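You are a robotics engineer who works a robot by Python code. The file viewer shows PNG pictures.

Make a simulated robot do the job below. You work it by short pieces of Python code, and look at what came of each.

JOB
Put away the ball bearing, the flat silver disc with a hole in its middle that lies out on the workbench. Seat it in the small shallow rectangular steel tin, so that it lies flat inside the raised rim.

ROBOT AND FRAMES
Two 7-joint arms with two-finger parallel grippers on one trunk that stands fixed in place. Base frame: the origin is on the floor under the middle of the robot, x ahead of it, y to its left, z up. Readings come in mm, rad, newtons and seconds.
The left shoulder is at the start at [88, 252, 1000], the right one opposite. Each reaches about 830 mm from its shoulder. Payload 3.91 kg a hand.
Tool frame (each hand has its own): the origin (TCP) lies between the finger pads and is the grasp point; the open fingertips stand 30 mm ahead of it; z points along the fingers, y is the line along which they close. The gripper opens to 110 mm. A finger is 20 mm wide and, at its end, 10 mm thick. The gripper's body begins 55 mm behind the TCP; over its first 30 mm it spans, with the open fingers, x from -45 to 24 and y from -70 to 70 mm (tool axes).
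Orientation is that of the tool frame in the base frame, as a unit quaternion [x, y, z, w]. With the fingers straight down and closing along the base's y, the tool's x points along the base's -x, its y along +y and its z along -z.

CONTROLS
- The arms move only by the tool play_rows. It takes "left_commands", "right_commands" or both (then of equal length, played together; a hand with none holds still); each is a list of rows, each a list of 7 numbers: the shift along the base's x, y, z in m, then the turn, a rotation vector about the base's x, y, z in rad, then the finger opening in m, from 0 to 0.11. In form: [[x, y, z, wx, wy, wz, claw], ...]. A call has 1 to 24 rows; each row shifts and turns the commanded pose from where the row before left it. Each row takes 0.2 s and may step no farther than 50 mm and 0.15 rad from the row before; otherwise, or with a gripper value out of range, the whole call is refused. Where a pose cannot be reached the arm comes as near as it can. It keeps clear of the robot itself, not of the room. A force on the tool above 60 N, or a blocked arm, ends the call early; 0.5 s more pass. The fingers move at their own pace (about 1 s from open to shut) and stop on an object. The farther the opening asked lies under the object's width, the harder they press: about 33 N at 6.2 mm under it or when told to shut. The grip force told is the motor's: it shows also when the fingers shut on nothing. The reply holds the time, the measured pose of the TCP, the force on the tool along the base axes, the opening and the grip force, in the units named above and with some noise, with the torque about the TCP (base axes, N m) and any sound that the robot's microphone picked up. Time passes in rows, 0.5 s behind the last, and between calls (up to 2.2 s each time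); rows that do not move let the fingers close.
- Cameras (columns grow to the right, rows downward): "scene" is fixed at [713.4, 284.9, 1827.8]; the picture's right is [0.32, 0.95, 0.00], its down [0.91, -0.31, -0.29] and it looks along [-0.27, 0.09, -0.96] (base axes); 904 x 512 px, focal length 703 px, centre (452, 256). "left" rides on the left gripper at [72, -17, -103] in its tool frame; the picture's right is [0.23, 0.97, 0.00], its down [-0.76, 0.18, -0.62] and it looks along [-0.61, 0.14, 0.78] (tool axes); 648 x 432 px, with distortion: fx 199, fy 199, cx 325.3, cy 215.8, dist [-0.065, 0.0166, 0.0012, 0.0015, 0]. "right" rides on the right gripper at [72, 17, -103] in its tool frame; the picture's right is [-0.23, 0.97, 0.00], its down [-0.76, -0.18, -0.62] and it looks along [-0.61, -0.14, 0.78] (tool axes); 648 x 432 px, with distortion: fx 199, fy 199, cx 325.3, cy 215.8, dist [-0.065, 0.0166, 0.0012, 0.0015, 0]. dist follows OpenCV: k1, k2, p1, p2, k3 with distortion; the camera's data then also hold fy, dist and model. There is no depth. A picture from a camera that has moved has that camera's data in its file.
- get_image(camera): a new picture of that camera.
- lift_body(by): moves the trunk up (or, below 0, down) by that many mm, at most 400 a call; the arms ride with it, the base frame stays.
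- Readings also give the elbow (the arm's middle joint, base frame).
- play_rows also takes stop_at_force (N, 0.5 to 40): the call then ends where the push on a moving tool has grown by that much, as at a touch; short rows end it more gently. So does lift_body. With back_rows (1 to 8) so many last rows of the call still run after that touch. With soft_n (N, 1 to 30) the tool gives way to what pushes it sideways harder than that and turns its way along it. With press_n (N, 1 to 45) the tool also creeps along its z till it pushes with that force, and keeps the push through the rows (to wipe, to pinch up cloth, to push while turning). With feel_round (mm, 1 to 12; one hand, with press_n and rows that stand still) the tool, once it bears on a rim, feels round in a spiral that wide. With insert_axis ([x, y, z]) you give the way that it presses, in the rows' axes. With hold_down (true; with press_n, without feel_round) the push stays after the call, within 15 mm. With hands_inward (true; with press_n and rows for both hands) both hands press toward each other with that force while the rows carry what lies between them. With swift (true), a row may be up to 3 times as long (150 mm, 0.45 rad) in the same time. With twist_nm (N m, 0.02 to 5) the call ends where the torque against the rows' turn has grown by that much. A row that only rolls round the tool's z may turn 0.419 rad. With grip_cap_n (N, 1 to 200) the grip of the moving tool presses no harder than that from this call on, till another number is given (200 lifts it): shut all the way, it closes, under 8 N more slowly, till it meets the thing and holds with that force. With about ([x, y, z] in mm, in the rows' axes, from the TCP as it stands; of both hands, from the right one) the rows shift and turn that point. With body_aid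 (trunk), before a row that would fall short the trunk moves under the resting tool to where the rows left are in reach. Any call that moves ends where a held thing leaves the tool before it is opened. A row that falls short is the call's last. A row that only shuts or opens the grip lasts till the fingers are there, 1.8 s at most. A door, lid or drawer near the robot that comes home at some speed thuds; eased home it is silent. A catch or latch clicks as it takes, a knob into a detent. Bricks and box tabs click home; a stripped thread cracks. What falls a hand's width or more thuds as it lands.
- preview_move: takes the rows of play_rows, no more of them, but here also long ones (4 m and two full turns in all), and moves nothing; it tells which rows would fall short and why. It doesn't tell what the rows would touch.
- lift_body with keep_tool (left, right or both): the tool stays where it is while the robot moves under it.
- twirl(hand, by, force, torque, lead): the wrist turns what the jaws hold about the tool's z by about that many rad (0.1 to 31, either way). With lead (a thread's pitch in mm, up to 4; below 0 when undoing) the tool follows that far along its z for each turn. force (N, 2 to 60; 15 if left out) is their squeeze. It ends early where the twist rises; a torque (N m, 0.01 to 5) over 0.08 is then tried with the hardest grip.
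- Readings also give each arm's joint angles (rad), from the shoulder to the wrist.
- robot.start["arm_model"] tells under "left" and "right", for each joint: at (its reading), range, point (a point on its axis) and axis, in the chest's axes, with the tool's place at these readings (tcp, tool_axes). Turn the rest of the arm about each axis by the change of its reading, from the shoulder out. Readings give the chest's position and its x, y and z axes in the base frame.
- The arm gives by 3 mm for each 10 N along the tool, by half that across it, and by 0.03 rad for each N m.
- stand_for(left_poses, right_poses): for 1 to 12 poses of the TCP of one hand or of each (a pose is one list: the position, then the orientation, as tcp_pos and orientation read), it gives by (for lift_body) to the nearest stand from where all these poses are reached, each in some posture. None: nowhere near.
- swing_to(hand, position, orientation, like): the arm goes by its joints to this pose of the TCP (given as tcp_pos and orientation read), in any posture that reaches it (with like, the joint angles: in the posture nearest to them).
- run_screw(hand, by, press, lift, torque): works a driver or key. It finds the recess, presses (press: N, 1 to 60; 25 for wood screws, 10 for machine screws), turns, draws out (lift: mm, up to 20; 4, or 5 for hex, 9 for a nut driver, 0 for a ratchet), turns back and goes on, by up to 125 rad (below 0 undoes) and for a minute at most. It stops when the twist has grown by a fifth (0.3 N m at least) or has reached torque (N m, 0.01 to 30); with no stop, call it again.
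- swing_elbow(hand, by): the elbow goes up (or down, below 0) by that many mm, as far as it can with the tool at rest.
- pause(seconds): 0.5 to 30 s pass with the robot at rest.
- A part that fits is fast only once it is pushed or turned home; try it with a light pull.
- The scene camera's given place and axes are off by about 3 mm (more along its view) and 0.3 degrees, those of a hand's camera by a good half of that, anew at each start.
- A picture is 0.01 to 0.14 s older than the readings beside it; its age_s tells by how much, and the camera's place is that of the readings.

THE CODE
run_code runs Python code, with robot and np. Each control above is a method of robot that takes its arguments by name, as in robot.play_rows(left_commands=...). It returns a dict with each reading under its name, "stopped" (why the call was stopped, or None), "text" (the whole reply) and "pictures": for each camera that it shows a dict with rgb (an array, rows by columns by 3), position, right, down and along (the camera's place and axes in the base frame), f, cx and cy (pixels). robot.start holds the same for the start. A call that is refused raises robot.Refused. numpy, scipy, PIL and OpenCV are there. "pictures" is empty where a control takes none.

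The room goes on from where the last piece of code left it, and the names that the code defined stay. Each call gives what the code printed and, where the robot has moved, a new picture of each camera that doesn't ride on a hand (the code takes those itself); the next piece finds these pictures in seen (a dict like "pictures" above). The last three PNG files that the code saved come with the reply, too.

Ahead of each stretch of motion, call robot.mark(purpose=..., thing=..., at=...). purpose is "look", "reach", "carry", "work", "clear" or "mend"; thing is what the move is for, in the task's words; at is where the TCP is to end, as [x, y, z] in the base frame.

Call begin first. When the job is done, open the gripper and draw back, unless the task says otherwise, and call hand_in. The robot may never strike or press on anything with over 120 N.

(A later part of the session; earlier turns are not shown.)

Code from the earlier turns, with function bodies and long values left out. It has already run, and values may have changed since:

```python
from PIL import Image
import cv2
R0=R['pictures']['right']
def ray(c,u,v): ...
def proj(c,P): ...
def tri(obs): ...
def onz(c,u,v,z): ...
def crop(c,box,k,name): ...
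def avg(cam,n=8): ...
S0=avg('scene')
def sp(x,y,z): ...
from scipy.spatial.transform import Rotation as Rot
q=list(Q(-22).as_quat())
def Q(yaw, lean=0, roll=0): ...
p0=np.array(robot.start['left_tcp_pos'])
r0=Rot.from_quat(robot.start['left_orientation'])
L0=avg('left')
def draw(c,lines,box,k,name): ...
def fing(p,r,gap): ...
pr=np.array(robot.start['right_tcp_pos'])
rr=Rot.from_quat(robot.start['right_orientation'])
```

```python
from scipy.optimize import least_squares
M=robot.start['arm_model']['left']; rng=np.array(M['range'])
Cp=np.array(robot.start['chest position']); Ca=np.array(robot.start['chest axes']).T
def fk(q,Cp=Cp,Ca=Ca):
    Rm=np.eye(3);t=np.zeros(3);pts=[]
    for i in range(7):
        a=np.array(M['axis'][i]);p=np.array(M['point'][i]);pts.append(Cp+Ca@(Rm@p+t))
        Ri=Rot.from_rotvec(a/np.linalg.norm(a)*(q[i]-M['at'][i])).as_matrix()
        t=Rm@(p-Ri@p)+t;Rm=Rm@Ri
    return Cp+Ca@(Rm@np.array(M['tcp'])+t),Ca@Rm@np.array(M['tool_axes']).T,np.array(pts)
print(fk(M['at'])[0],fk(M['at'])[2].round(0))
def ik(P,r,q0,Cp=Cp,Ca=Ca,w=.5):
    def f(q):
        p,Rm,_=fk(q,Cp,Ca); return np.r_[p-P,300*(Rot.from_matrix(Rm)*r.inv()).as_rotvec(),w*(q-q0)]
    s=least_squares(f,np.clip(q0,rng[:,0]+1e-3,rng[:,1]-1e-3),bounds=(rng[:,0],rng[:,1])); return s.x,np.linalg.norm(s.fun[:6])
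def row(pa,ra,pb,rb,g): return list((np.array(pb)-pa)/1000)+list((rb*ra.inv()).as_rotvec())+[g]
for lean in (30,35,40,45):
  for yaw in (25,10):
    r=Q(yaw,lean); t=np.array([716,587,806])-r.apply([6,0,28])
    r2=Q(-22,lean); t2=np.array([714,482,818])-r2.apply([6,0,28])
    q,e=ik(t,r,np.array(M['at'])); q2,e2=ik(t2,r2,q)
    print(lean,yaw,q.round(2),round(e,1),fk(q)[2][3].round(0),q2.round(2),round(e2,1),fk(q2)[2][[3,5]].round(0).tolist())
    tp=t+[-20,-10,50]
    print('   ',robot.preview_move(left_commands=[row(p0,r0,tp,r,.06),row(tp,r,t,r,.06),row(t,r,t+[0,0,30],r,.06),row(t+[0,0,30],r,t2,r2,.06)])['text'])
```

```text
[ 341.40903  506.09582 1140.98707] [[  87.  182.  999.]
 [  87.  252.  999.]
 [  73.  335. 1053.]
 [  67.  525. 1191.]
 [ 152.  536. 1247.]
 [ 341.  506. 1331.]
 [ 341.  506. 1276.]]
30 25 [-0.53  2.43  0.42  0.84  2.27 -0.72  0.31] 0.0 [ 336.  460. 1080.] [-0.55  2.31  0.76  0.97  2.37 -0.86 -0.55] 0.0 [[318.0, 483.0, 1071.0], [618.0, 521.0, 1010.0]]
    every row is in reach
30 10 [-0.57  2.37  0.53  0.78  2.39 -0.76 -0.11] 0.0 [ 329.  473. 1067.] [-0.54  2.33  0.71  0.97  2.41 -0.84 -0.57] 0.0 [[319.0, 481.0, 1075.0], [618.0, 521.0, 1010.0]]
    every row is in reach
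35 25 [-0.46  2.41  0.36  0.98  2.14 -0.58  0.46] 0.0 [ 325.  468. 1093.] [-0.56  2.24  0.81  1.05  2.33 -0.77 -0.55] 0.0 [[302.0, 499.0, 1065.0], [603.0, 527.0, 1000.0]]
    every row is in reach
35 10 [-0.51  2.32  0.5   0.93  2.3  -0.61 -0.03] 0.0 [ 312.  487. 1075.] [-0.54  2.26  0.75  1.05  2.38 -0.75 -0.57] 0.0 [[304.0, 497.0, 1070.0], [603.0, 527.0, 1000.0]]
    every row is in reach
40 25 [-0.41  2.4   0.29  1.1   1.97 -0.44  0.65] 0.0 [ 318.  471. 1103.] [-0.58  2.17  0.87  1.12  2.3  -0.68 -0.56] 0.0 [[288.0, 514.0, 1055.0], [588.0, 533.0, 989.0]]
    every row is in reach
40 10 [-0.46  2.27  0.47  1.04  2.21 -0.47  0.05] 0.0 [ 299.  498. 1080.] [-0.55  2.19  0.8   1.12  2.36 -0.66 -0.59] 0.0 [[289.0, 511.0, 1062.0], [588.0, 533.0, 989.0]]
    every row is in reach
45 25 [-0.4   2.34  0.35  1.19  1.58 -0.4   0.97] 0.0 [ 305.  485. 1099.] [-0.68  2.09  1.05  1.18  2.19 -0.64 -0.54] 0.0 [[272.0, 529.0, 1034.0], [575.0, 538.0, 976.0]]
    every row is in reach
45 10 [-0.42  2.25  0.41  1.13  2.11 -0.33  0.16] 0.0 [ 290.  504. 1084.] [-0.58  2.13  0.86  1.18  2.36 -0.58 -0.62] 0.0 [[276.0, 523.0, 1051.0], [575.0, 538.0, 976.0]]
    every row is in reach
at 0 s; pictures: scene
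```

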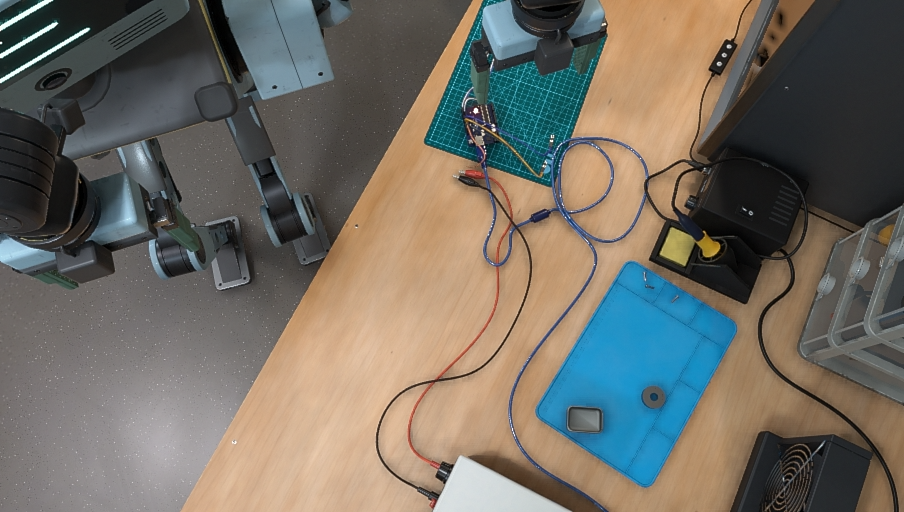

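```python
def path(pa,ra,pb,rb,ga,gb,n):
    s=np.linspace(0,1,n+1); s=s*s*(3-2*s); w=(rb*ra.inv()).as_rotvec(); d=(np.array(pb)-pa)/1000
    return [list(d*(s[i+1]-s[i]))+list(w*(s[i+1]-s[i]))+[ga+(gb-ga)*s[i+1]] for i in range(n)]
LEAN=33; rg=Q(22,LEAN); G=np.array([7.,0,27.5])
B=np.array([716.3,587,807])
hd=np.array([np.cos(np.radians(22)),np.sin(np.radians(22)),0])
pre=B-rg.apply(G)+[0,0,40]-18*hd
rows=path(p0,r0,pre,rg,.11,.05,16)
print(robot.preview_move(left_commands=rows)['text'])
robot.mark(purpose='reach',thing='ball bearing',at=list(B-rg.apply(G)))
o=robot.play_rows(left_commands=rows); print(o['text'],pre,rg.as_quat())
L1=avg('left');S1=avg('scene',4)
crop(L1,(0,0,648,432),2,'l.png')
```

```text
every row is in reach
t: 3.7
left_tcp_pos: [689.5, 577.2, 873.0]
left_orientation: [-0.182, 0.941, 0.054, 0.28]
left_ft_force: [0.3, -0.5, -0.5]
left_torque: [0.0, 0.0, 0.01]
left_finger_gap: 50.9
left_grip_force: 0.0
left_joint angles: [-0.354, 2.334, 0.436, 1.056, 2.051, -0.703, 0.414]
left_elbow: [299.9, 484.5, 1110.8]
right_tcp_pos: [429.5, 49.3, 1188.6]
right_orientation: [-0.001, 1.0, 0.0, 0.0]
right_ft_force: [0.3, -0.2, 0.7]
right_torque: [-0.01, -0.02, 0.0]
right_finger_gap: 110.1
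right_grip_force: 0.1
right_joint angles: [2.96, -0.066, -1.435, 0.986, -0.922, 2.009, -1.885]
right_elbow: [323.9, -200.0, 1230.3]
left joints allow a turn about the tool's z of: [3.491, -2.793]
trunk travel left (down, up): [-259.0, 256.0]
chest position: [71.0, 0.3, 1011.2]
chest axes: [[0.8117, 0.0, -0.5841], [0.0, 1.0, 0.0], [0.5841, 0.0, 0.8117]] [691.16693899 576.84558422 873.87591386] [-0.18295143  0.94120352  0.05419268  0.27879718]
at 4 s; pictures: scene, l.png
```

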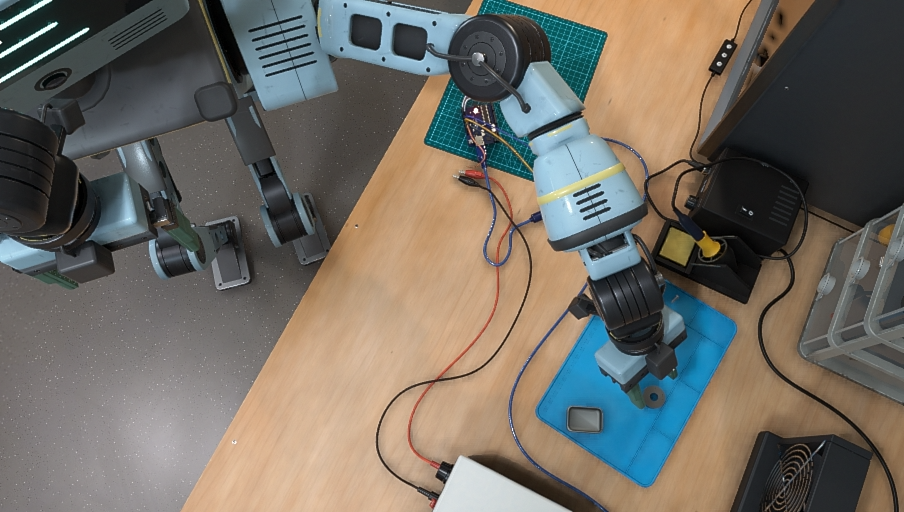

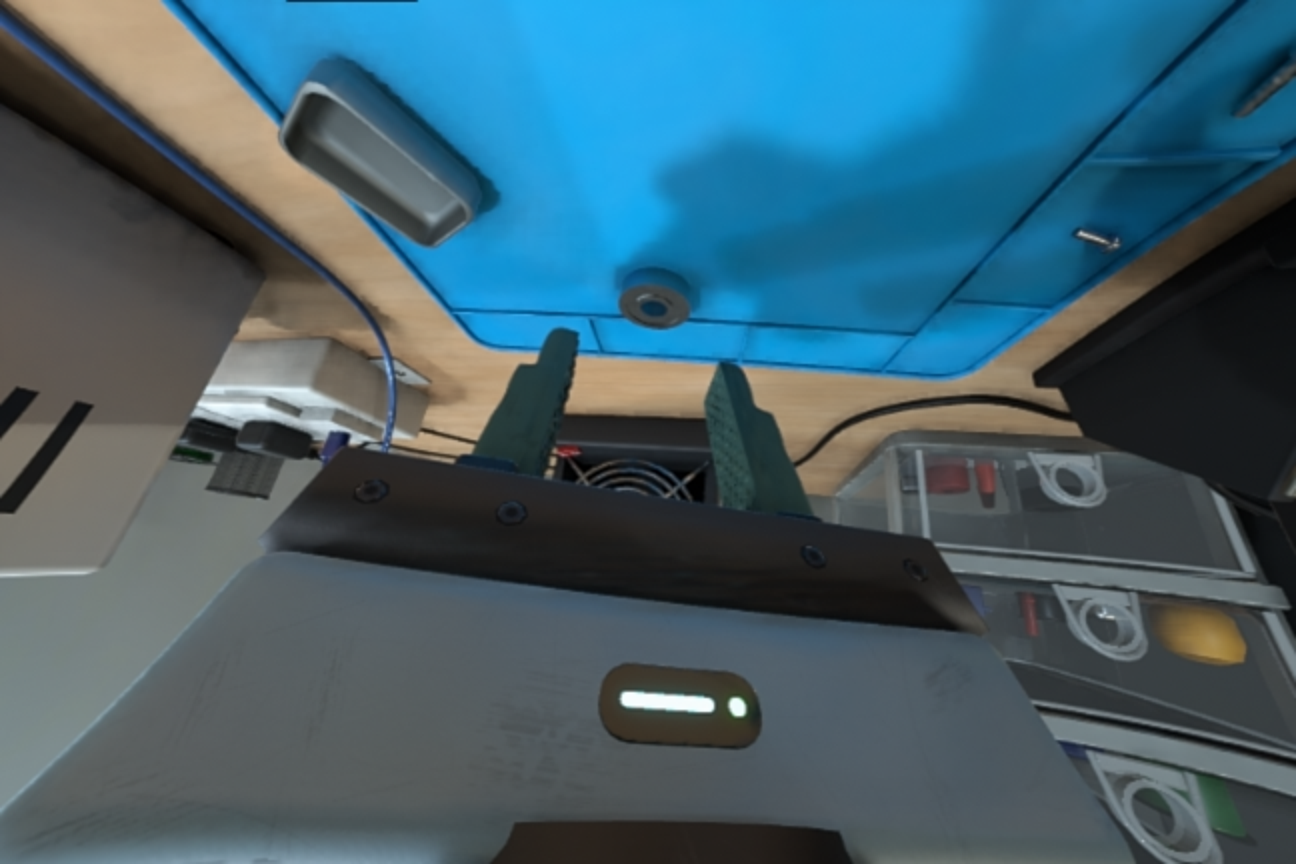

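```python
def enh(c,g=1.8):
    d=dict(c); d['rgb']=np.clip(c['f32']*g,0,255).astype(np.uint8); return d
crop(enh(L1),(295,120,360,175),18,'l.png')
crop(enh(L1,1.6),(130,20,255,130),10,'r.png')
print({k:v for k,v in L1.items() if k not in('rgb','f32')})
print(tri([(S0,555+1090/11-.5,375+243/11-.5),(L1,655/2-.5,307/2-.5)]))
```

```text
{'position': array([588.5, 518.7, 921.1]), 'right': array([-0.54  ,  0.8327, -0.1222]), 'down': array([0.209 , 0.2734, 0.939 ]), 'along': array([ 0.8152,  0.4815, -0.3217]), 'f': 199.0, 'cx': 325.3, 'cy': 215.8, 'fy': 199.0, 'dist': array([-0.065 ,  0.0166,  0.0012,  0.0015,  0.    ]), 'model': 'radial', 'age_s': 0.047}
(array([716. , 586.6, 814.6]), [0.8, 0.8])
at 4 s; pictures: l.png, r.png
```

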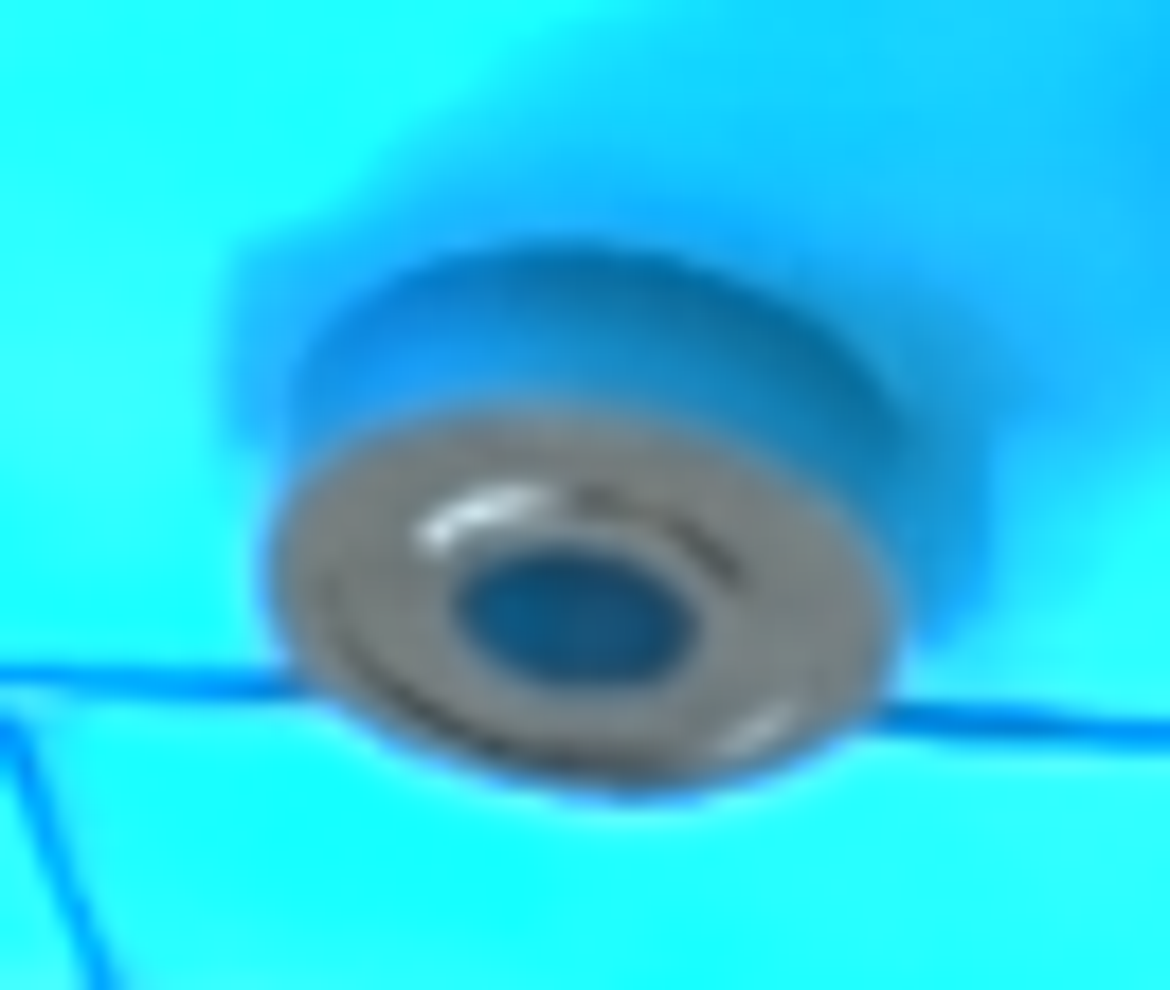

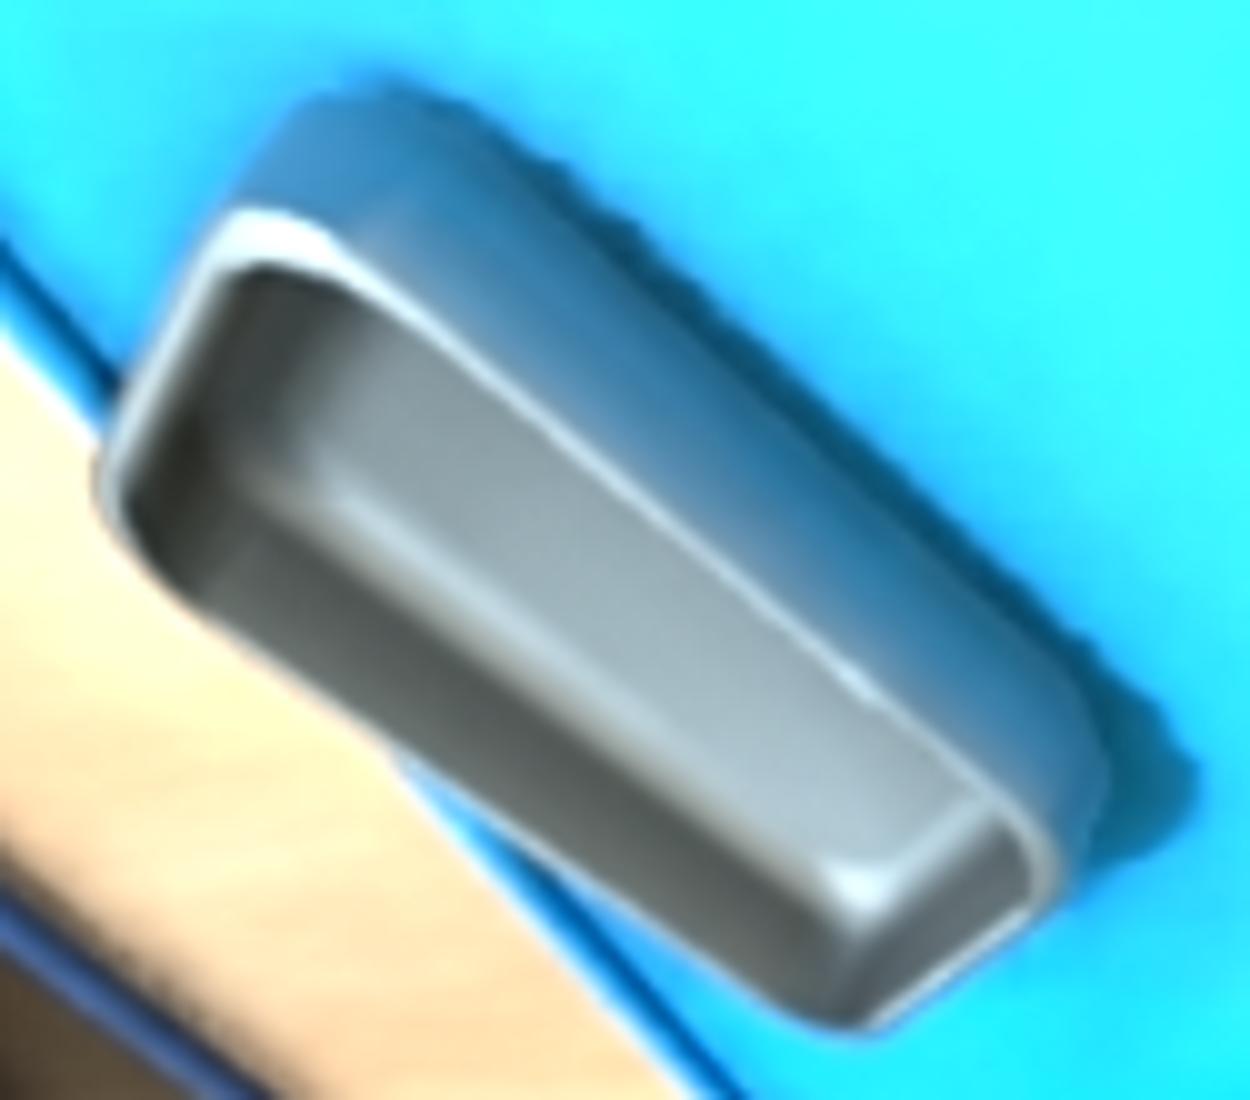

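```python
def circ(C,r,z=None,n=72):
    a=np.linspace(0,2*np.pi,n+1); return np.stack([C[0]+r*np.cos(a),C[1]+r*np.sin(a),np.full(n+1,C[2] if z is None else z)],1)
def rrect(C,ang,Lg,W,r,z):
    P=[]
    for k,(sx,sy) in enumerate([(1,1),(-1,1),(-1,-1),(1,-1)]):
        for a in np.linspace(0,np.pi/2,7)+k*np.pi/2: P.append([sx*(Lg/2-r)+r*np.cos(a),sy*(W/2-r)+r*np.sin(a),0])
    P.append(P[0]);P=np.array(P); P=np.concatenate([np.linspace(P[i],P[i+1],4) for i in range(len(P)-1)])
    return Rot.from_euler('z',ang,degrees=True).apply(P)+[C[0],C[1],z]
def rect(c,C,ang,z,hw=(40,30),k=15,g=1.3):
    u,v=np.meshgrid(np.arange(-hw[0]*k,hw[0]*k+1)/k,np.arange(-hw[1]*k,hw[1]*k+1)/k)
    a=np.radians(ang);e1=np.array([np.cos(a),np.sin(a),0]);e2=np.array([np.sin(a),-np.cos(a),0])
    P=np.array([C[0],C[1],z])+u.reshape(-1,1)*e1+v.reshape(-1,1)*e2
    uv=proj(c,P).astype(np.float32)
    return np.clip(g*cv2.remap(c['f32'],uv[:,0].reshape(u.shape),uv[:,1].reshape(u.shape),cv2.INTER_CUBIC),0,255)
def grid(im,k=15,st=5):
    im=im.astype(np.uint8).copy();h,w=im.shape[:2]
    for x in range(w//2%(k*st),w,k*st):
        for y in range(h//2%(k*st),h,k*st): cv2.circle(im,(x,y),2,(255,0,0),-1)
    cv2.drawMarker(im,(w//2,h//2),(255,255,0)); return im
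# bearing top outline
pts=np.array([(270,570),(320,470),(430,415),(550,398),(700,430),(820,505),(897,620),(860,722),(750,783),(630,797),(480,770),(340,695)])/18-.5+[295,120]
for z in (812,813,814,815,816):
    P=np.array([onz(L1,*p,z) for p in pts]); f=least_squares(lambda x:np.hypot(P[:,0]-x[0],P[:,1]-x[1])-x[2],[716,587,16]); 
    o_,d_=ray(L1,295+570/18-.5,120+243/18-.5)
    zb=least_squares(lambda t:[np.linalg.norm((o_+d_*t[0])[:2]-f.x[:2])-f.x[2]],[150]).x[0]*d_[2]+o_[2]
    print(z,f.x.round(2),f.fun.std().round(2),'bottom',zb.round(1))
# tin rim centre line
tp=np.array([(400,310),(550,425),(700,555),(850,685),(960,770),(1045,870),(1000,935),(920,995),(850,1035),(740,980),(600,890),(440,785),(280,670),(180,600),(110,490),(140,400),(190,305),(260,240)])/10-.5+[130,20]
def sd(P,x):
    q=np.abs(Rot.from_euler('z',-x[2],degrees=True).apply(P-[x[0],x[1],0])[:,:2])-[x[3]/2-x[5],x[4]/2-x[5]]
    return np.linalg.norm(np.maximum(q,0),axis=1)+np.minimum(q.max(1),0)-x[5]
for z in (816,818,820,822):
    P=np.array([onz(L1,*p,z) for p in tp]); f=least_squares(lambda x:sd(P,x),[714,481,68,50,35,5]); print(z,f.x.round(1),f.fun.std().round(2),'scene',sp(330,490,z).round(1))
Image.fromarray(grid(rect(L1,[714,480.5],68,818))).save('l.png')
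Image.fromarray(grid(rect(S0,[714,480.5],68,818))).save('r.png')
```

```text
812 [720.04 589.66  15.61] 0.2 bottom 802.7
813 [718.84 589.01  15.46] 0.2 bottom 803.8
814 [717.63 588.36  15.32] 0.2 bottom 804.9
815 [716.43 587.71  15.18] 0.2 bottom 806.0
816 [715.22 587.06  15.04] 0.2 bottom 807.1
816 [719.  482.7  67.5  49.1  34.4   6.5] 0.25 scene [713.8 481.1 816. ]
818 [716.5 483.4  67.5  48.1  33.7   6.4] 0.25 scene [713.8 480.7 818. ]
820 [714.  484.   67.5  47.2  33.1   6.2] 0.24 scene [713.8 480.3 820. ]
822 [711.5 484.7  67.5  46.3  32.4   6.1] 0.24 scene [713.8 479.9 822. ]
at 4 s; pictures: l.png, r.png
```

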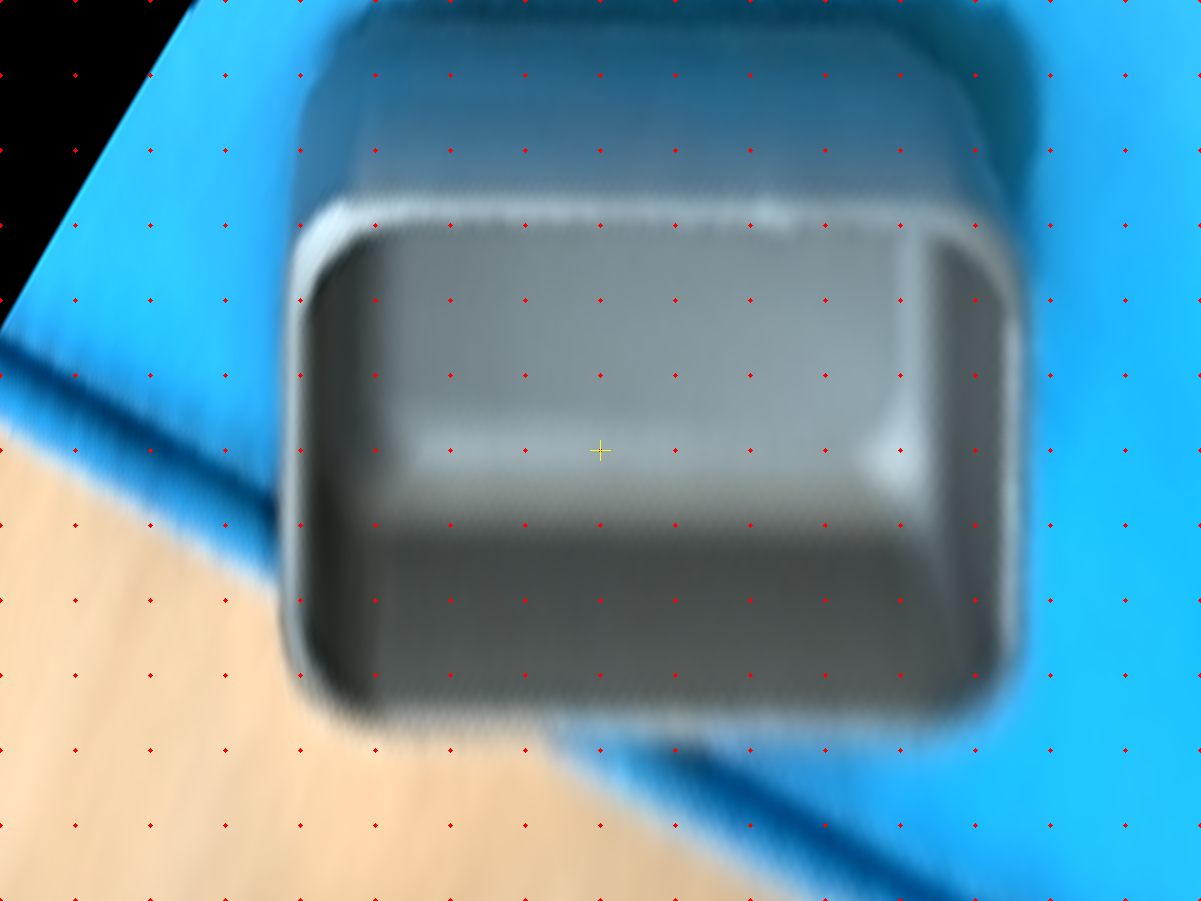

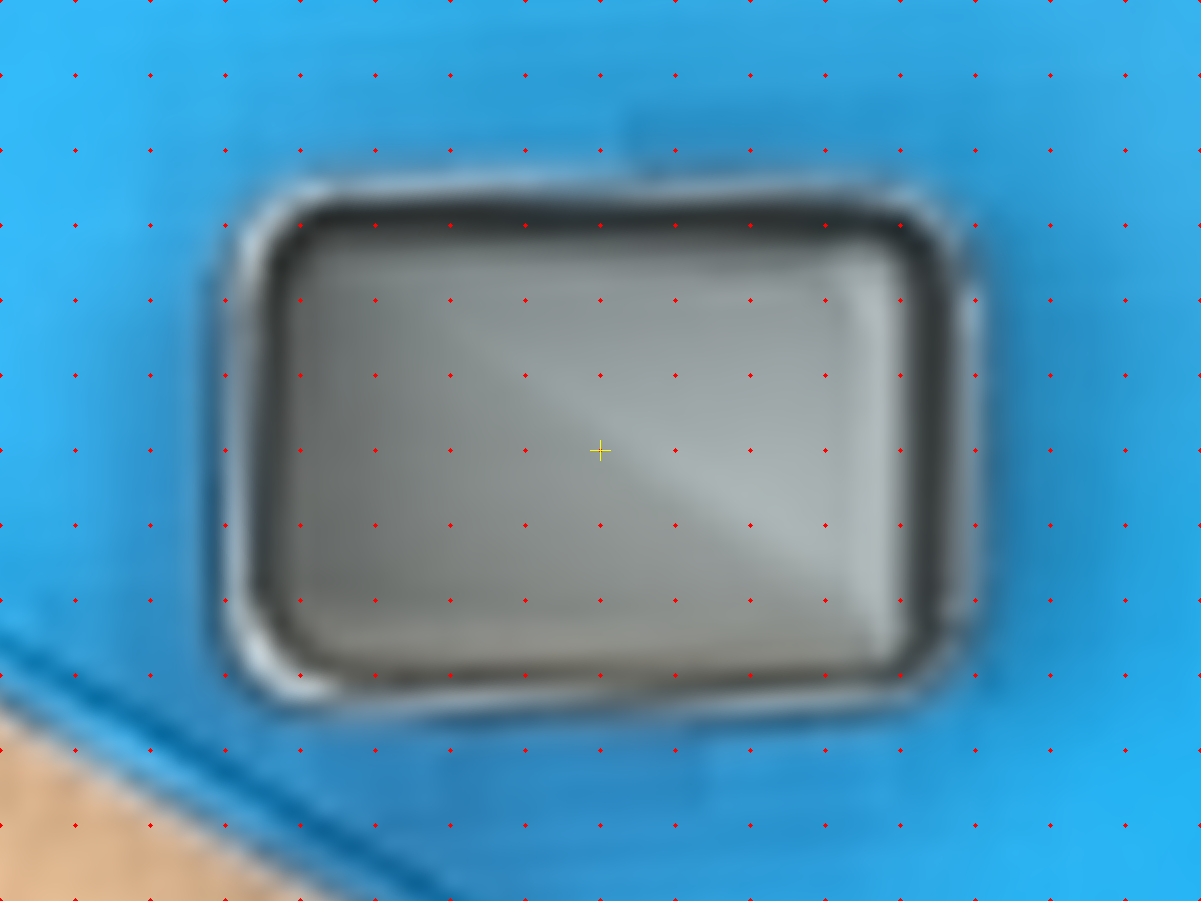

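```python
def pose(o): return np.array(o['left_tcp_pos']),Rot.from_quat(o['left_orientation'])
oo=robot.get_image(camera='left'); print(oo.keys())
p1,r1=pose(o)
print('cam in tool',r1.inv().apply(L1['position']-p1),r0.inv().apply(L0['position']-p0))
draw(enh(L1,1.5),fing(p1,r1,50.9),(255,150,395,230),11,'l.png')
a=rect(L1,[670,590],90,805,hw=(170,130),k=3,g=1.1); b=rect(S0,[670,590],90,805,hw=(170,130),k=3,g=1.1)
Image.fromarray(grid(a,3,20)).save('r.png');Image.fromarray(grid(b,3,20)).save('crop.png')
```

```text
dict_keys(['stopped', 'text', 'taken', 'pictures'])
cam in tool [  70.44612264  -16.64489465 -103.42703364] [  72.12371115  -15.35557629 -103.64442371]
at 4 s; pictures: l.png, r.png, crop.png
```

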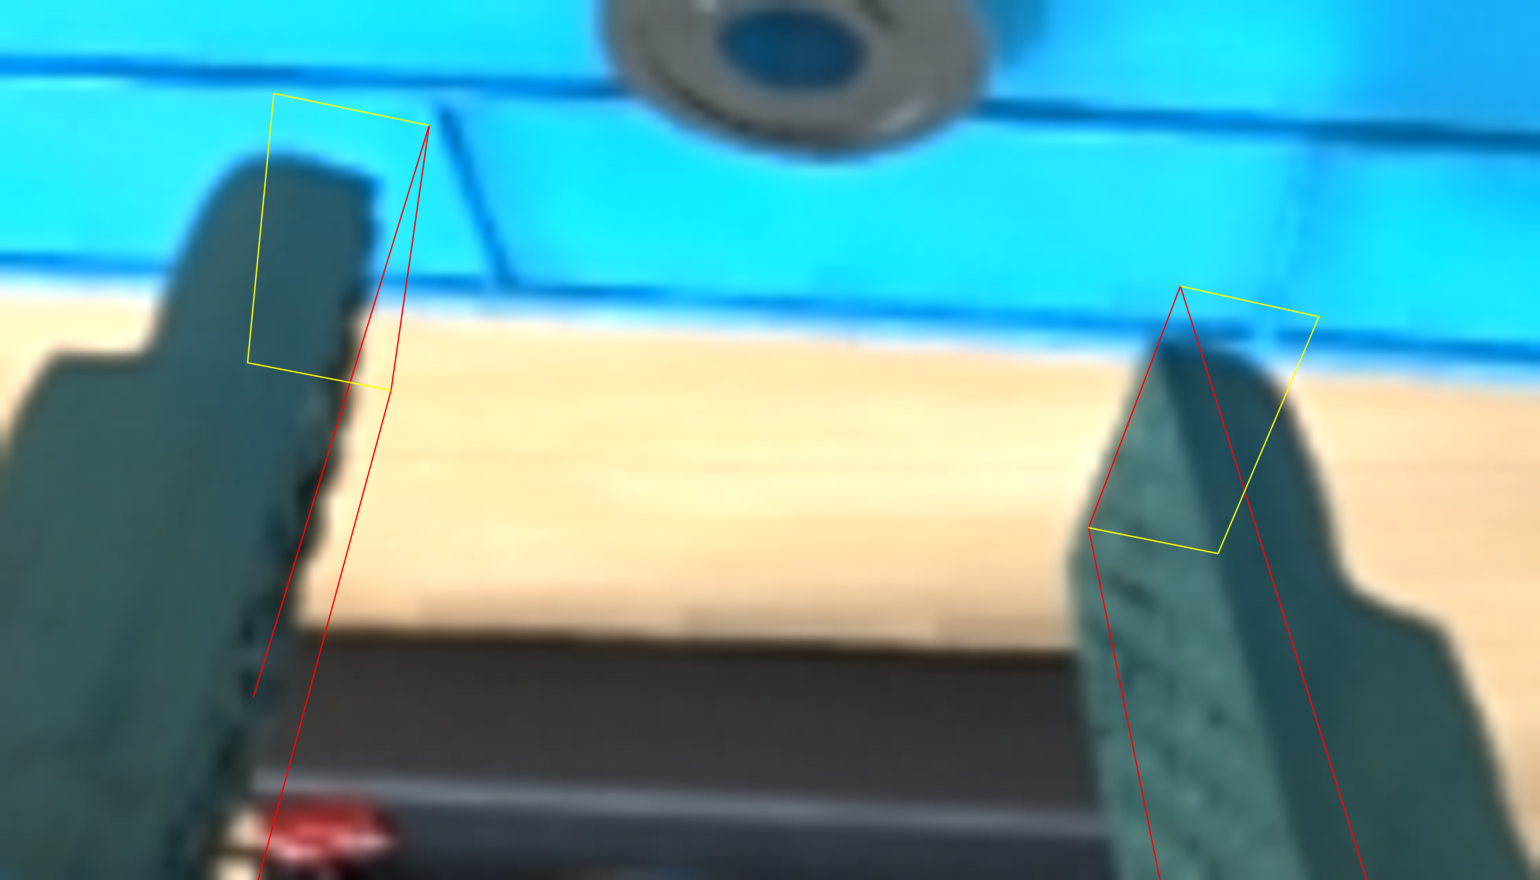

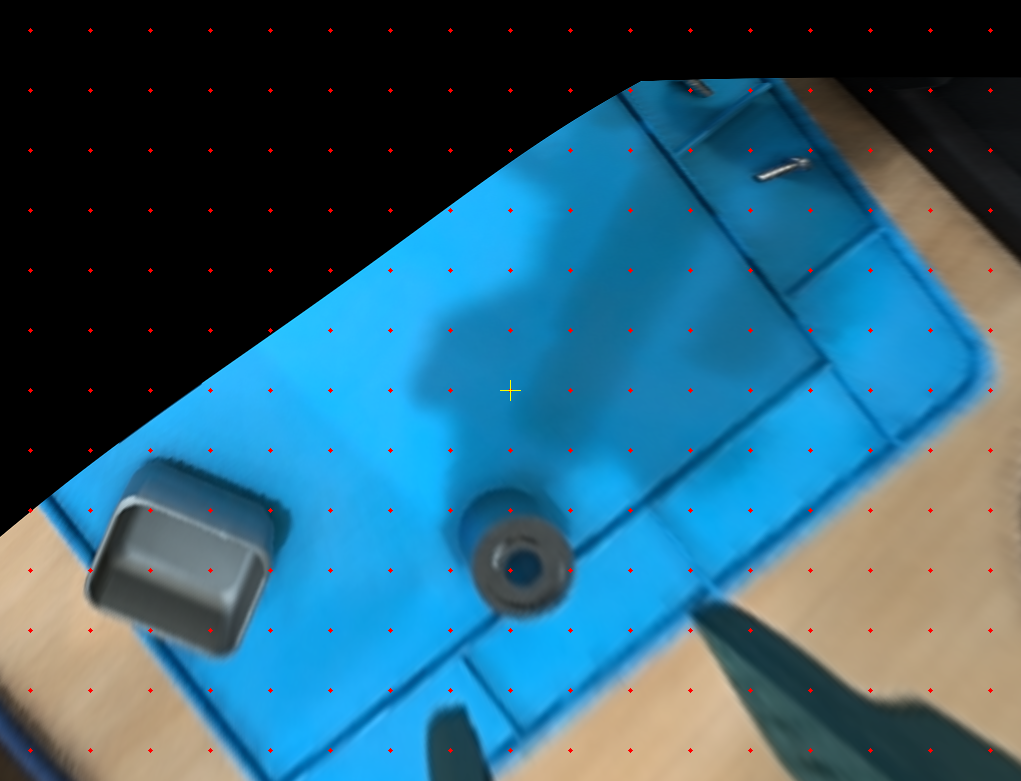

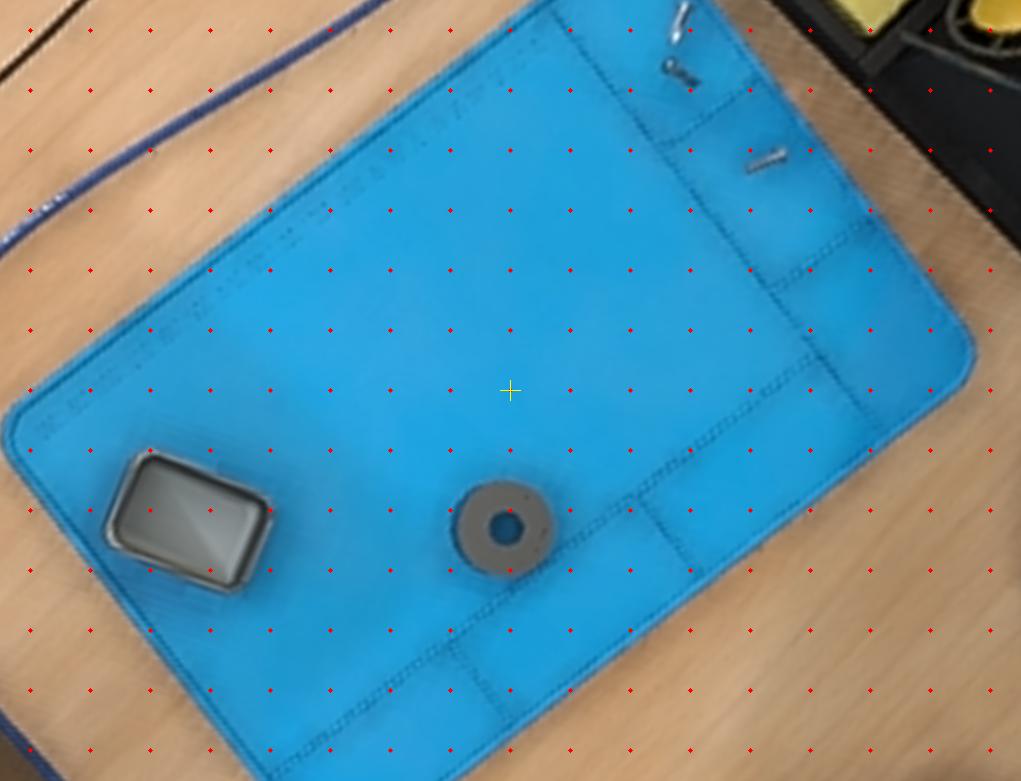

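```python
CT=np.array([72,-17,-103.]); AT=np.array([[0.2298,0.9732,0],[-0.7605,0.1795,-0.624],[-0.6073,0.1434,0.7814]]).T
def tool(c):
    A=np.stack([c['right'],c['down'],c['along']],1); r=Rot.from_matrix(A@AT.T); return c['position']-r.apply(CT),r
print([robot.get_image(camera='left')['pictures']['left']['position'] for _ in range(4)])
print(tool(L0)[0],tool(L1)[0],(tool(L1)[1]*rg.inv()).as_rotvec(),R0['position'])
Ct=dict(L1);Ct.update(position=CT,right=AT[:,0],down=AT[:,1],along=AT[:,2])
ob=[(-50.9/2,np.array([383,178])/11-.5+[255,150]),(50.9/2,np.array([1155,338])/11-.5+[255,150]),(-55,np.array([490,111])/5-.5+[150,135]),(55,np.array([1227,269])/5-.5+[150,135])]
f=least_squares(lambda x:np.concatenate([proj(Ct,np.array([x[0],x[1]+y+np.sign(y)*x[3],x[2]]))[0]-uv for y,uv in ob]),[10,0,30,0]); print('corner',f.x.round(2),f.fun.round(2))
# mat features: L1 vs scene
A=np.array([(783,170),(830,366),(790,292),(678,154),(652,504),(463,655),(522,736),(897,441),(712,586),(880,230),(276,782)])
Bm=np.array([(766,160),(817,357),(770,289),(662,148),(638,497),(450,647),(510,721),(876,430),(698,571),(868,222),(270,776)])
def w(a): return np.stack([670+(a[:,1]-390)/3,590+(a[:,0]-510)/3],1)
A,Bm=w(A),w(Bm); c=L1['position'][:2]
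f=least_squares(lambda x:((A-c)@Rot.from_euler('z',x[3]).as_matrix()[:2,:2].T*x[0]+c+x[1:3]-Bm).ravel(),[1,0,0,0]); print(f.x,f.fun.std(),'ridge z',L1['position'][2]-(L1['position'][2]-805)*f.x[0])
pt,rt=tool(L1)
draw(S1,fing(pt,rt,50.9),(610,345,700,425),12,'crop.png')
draw(enh(L0,1.3),fing(*tool(L0),110),(215,145,425,215),8,'l.png')
```

```text
[array([588.5, 518.7, 921.1]), array([588.5, 518.7, 921.1]), array([588.5, 518.7, 921.1]), array([588.5, 518.7, 921.1])]
[ 341.1  506.8 1141.4] [690.40296776 577.91552588 874.28860547] [ 0.00419275 -0.00107113 -0.00372006] [ 357.8   66.5 1292.5]
corner [ 7.39 -1.93 30.56  1.05] [-0.12 -0.3  -0.23  0.14  0.15  0.14  0.21  0.03]
[ 0.99006408 -1.12380003 -4.17598373  0.00666823] 0.9616055308616699 ridge z 806.1535602524909
at 4 s; pictures: crop.png, l.png
```

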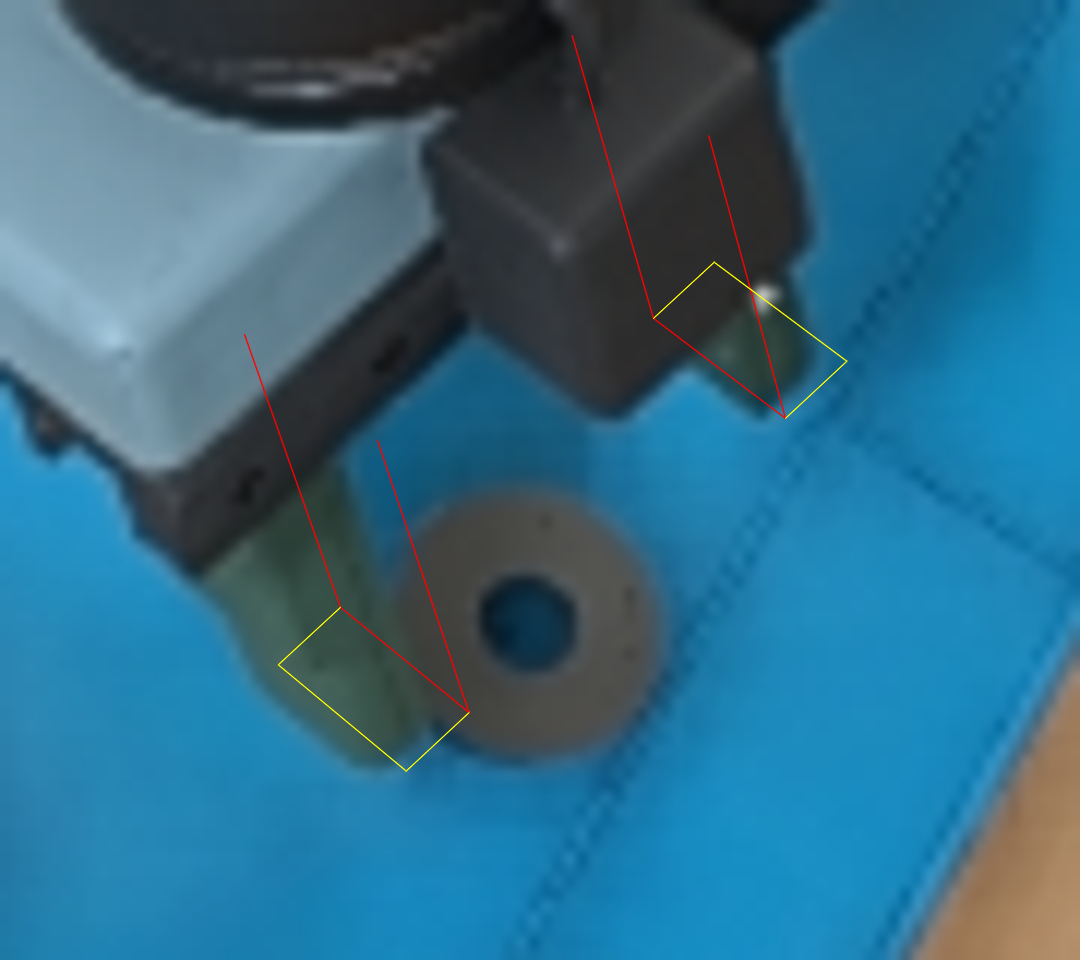

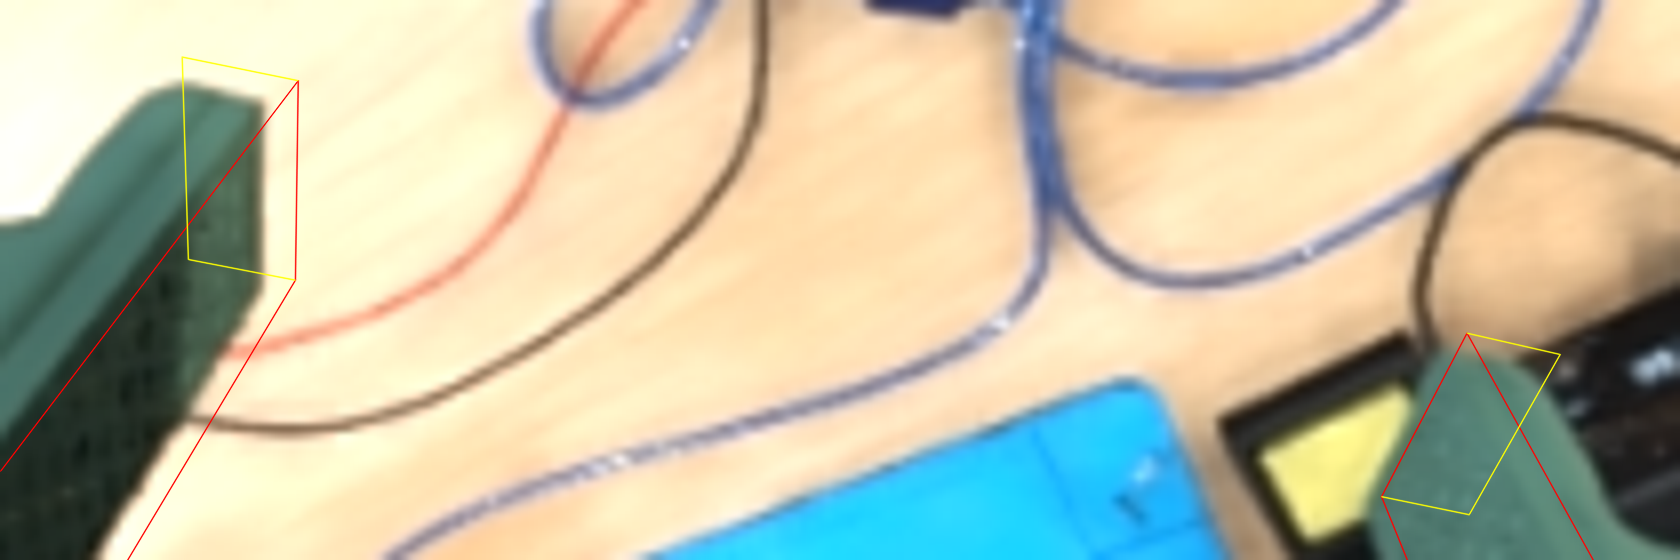

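```python
K=np.array([7.4,-1.9,30.6])
cur=pt+rt.apply(K); tgt=np.array([718.0,588.6,808.2])-1.5*hd
d=tgt-cur; print(cur,d)
robot.mark(purpose='reach',thing='ball bearing',at=list(pt+d))
o=robot.play_rows(left_commands=path(pt,rt,pt+d,rt,.05,.044,7)); print(o['text'][:330])
L2=avg('left');S2=avg('scene',4)
p2,r2=tool(L2); print(p2,p2+r2.apply(K))
Bc=[718.0,588.6,813.6]
draw(enh(L2,1.4),[(circ(Bc,15.4),(255,0,0)),(circ(Bc,15.4,804.5),(255,255,0))],(270,145,380,215),13,'l.png')
crop(S2,(620,360,700,440),12,'crop.png')
```

```text
[700.85284783 580.15783952 844.61535092] [ 15.75637638   7.88025059 -36.41535092]
t: 5.5
left_tcp_pos: [707.3, 583.0, 838.7]
left_orientation: [-0.182, 0.941, 0.054, 0.28]
left_ft_force: [-1.2, -0.6, 0.2]
left_torque: [0.01, 0.01, 0.01]
left_finger_gap: 44.1
left_grip_force: 0.2
left_joint angles: [-0.51, 2.361, 0.51, 0.923, 2.101, -0.675, 0.346]
left_elbow: [322.2, 476.6, 1080.4]
right_tcp_pos: [429.5, 49.2,
[706.35703823 583.08875869 837.94865428] [716.73901251 585.24374965 808.24510864]
at 6 s; pictures: scene, l.png, crop.png
```

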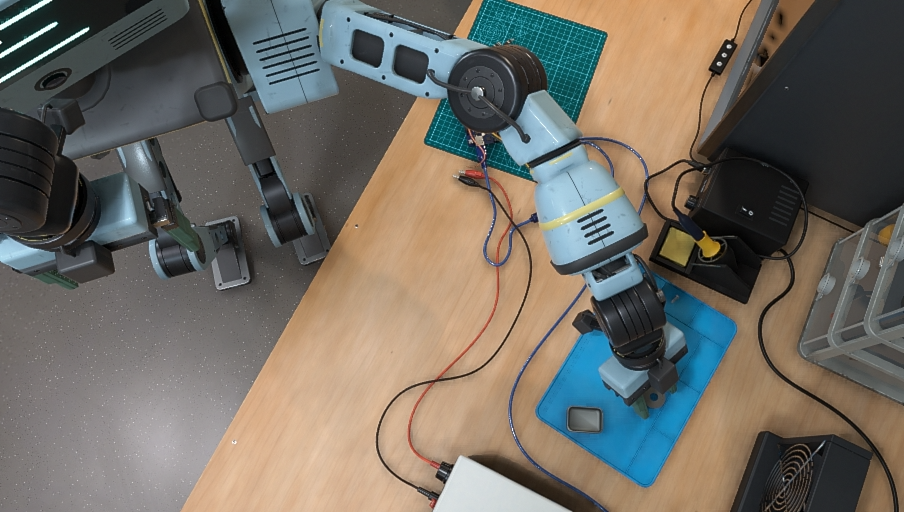

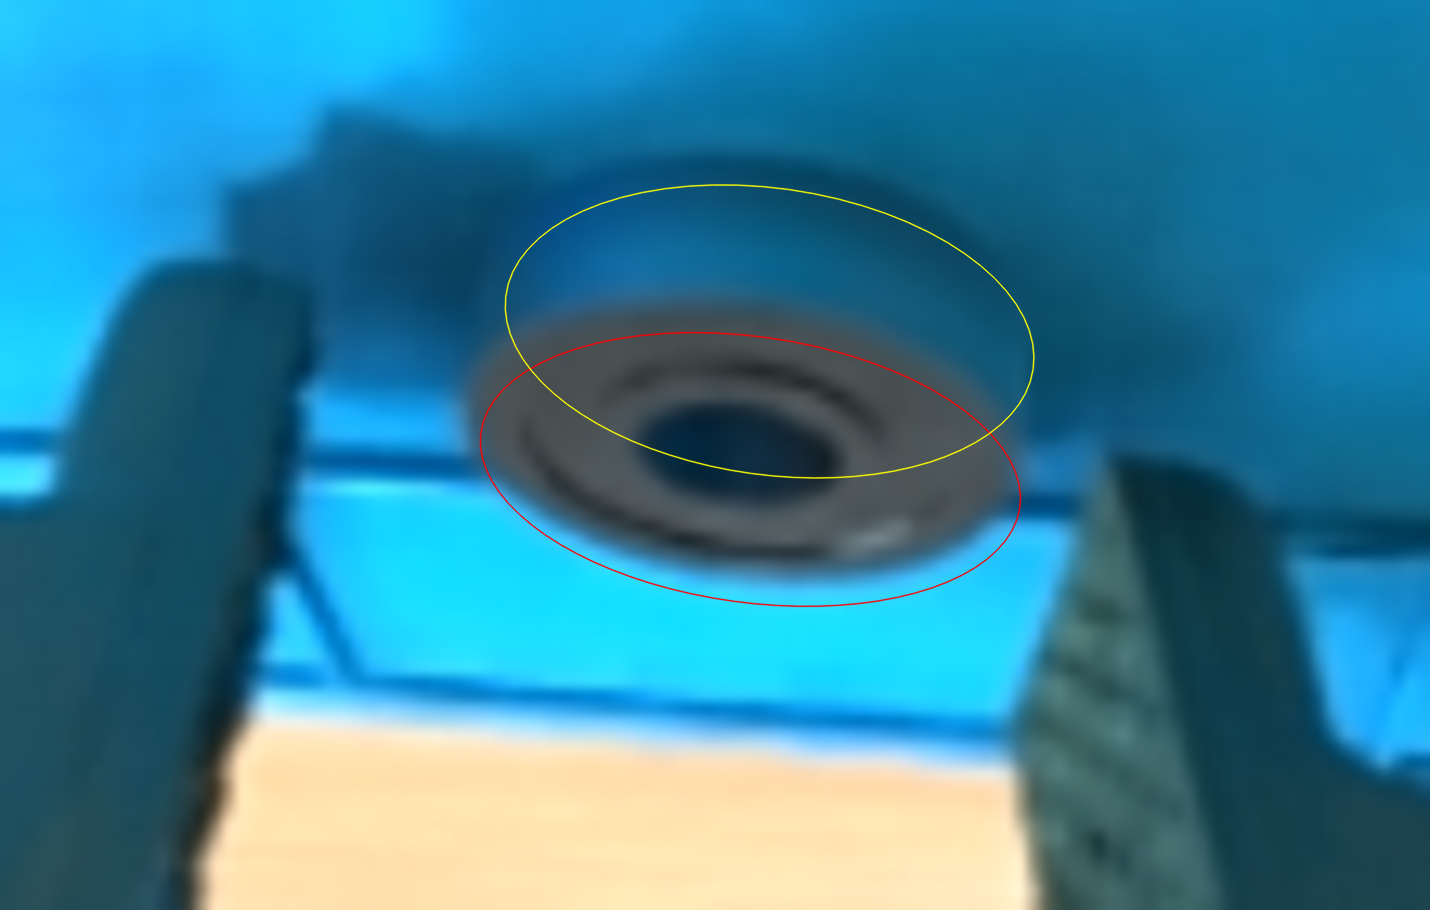

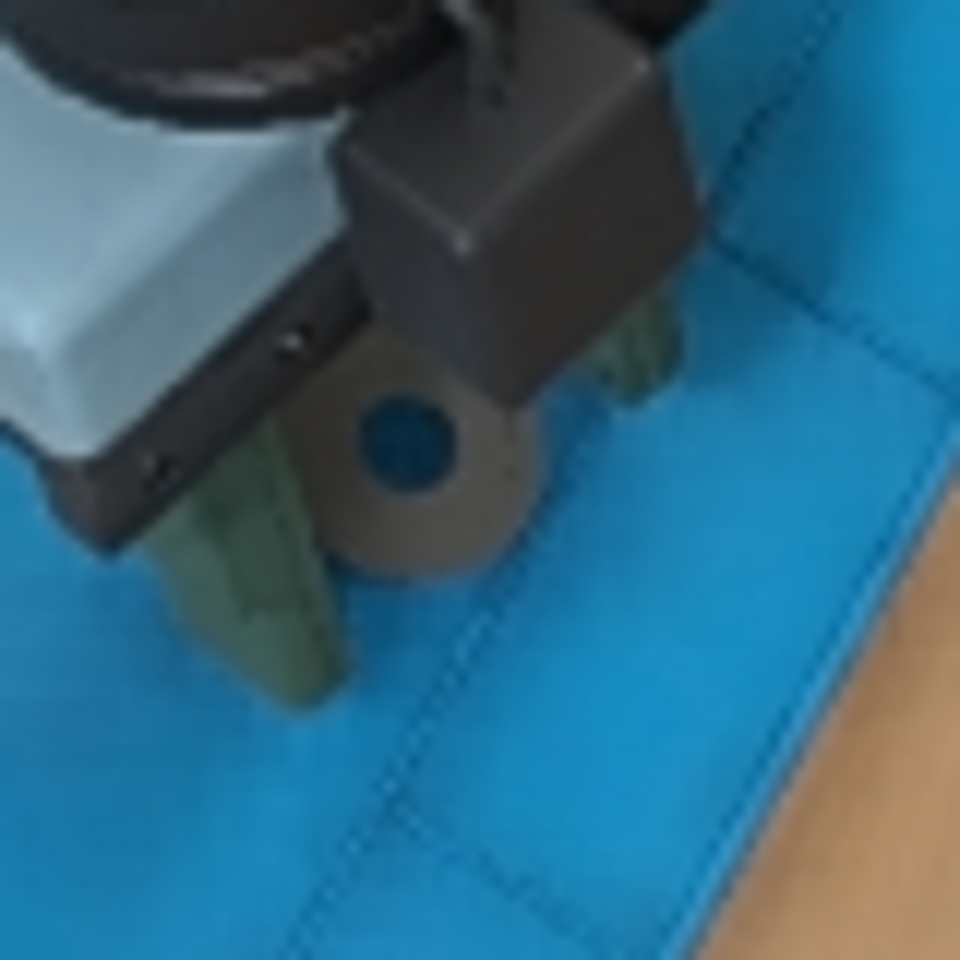

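```python
lt=np.array([-hd[1],hd[0],0])
fa=onz(S2,620+350/12-.5,360+686/12-.5,819);fb=onz(S2,620+630/12-.5,360+408/12-.5,819);bc=onz(S2,620+408/12-.5,360+443/12-.5,812.5)
print(np.linalg.norm(fa-fb),'bearing rel. lower corner (scene): along',(bc-(fa+fb)/2)@hd+19*np.cos(np.radians(33)),'left',(bc-(fa+fb)/2)@lt)
pts=np.array([(467,410),(505,340),(600,303),(700,297),(830,320),(950,378),(1020,460),(985,530),(900,568),(780,581),(640,555),(520,492)])/13-.5+[270,145]
c2=p2+r2.apply(K)
for z in (810,811,812,813):
    P=np.array([onz(L2,*p,z) for p in pts]); f=least_squares(lambda x:np.hypot(P[:,0]-x[0],P[:,1]-x[1])-x[2],[716,587,16])
    o_,d_=ray(L2,270+740/13-.5,145+153/13-.5)
    zb=least_squares(lambda t:[np.linalg.norm((o_+d_*t[0])[:2]-f.x[:2])-f.x[2]],[110]).x[0]*d_[2]+o_[2]
    e=np.r_[f.x[:2],z]-c2
    print(z,'r',f.x[2].round(2),'along',(e@hd).round(1),'left',(e@lt).round(1),'top',e[2].round(1),'bottom',(zb-c2[2]).round(1))
```

```text
47.835353089436346 bearing rel. lower corner (scene): along 1.9338675588434295 left 2.945416653438552
810 r 16.03 along 5.7 left 2.4 top 1.8 bottom -7.5
811 r 15.82 along 3.9 left 2.2 top 2.8 bottom -6.4
812 r 15.61 along 2.1 left 1.9 top 3.8 bottom -5.2
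813 r 15.39 along 0.4 left 1.7 top 4.8 bottom -4.1
at 6 s; pictures: none, as the robot has not moved
```

```python
d=(2.2*lt+np.array([0,0,-1.5]))/1000
robot.mark(purpose='reach',thing='ball bearing',at=list(p2+d*1000))
o=robot.play_rows(left_commands=[list(d/2)+[0,0,0,.040],list(d/2)+[0,0,0,.036],[0,0,0,0,0,0,0.0]],grip_cap_n=15); print(o['text'][:330])
L3=avg('left');S3=avg('scene',4)
p3,r3=tool(L3); print(p3)
crop(enh(L3,1.4),(270,145,380,215),13,'l.png')
crop(S3,(620,360,700,440),12,'crop.png')
```

```text
t: 7.1
left_tcp_pos: [707.7, 586.0, 837.6]
left_orientation: [-0.182, 0.941, 0.055, 0.279]
left_ft_force: [-0.7, -0.2, 0.6]
left_torque: [0.0, 0.0, 0.03]
left_finger_gap: 30.1
left_grip_force: 12.9
left_joint angles: [-0.518, 2.36, 0.517, 0.909, 2.107, -0.679, 0.333]
left_elbow: [325.5, 477.7, 1072.9]
right_tcp_pos: [429.5, 49.3
[706.49864581 585.90768257 836.63652821]
at 7 s; pictures: scene, l.png, crop.png
```

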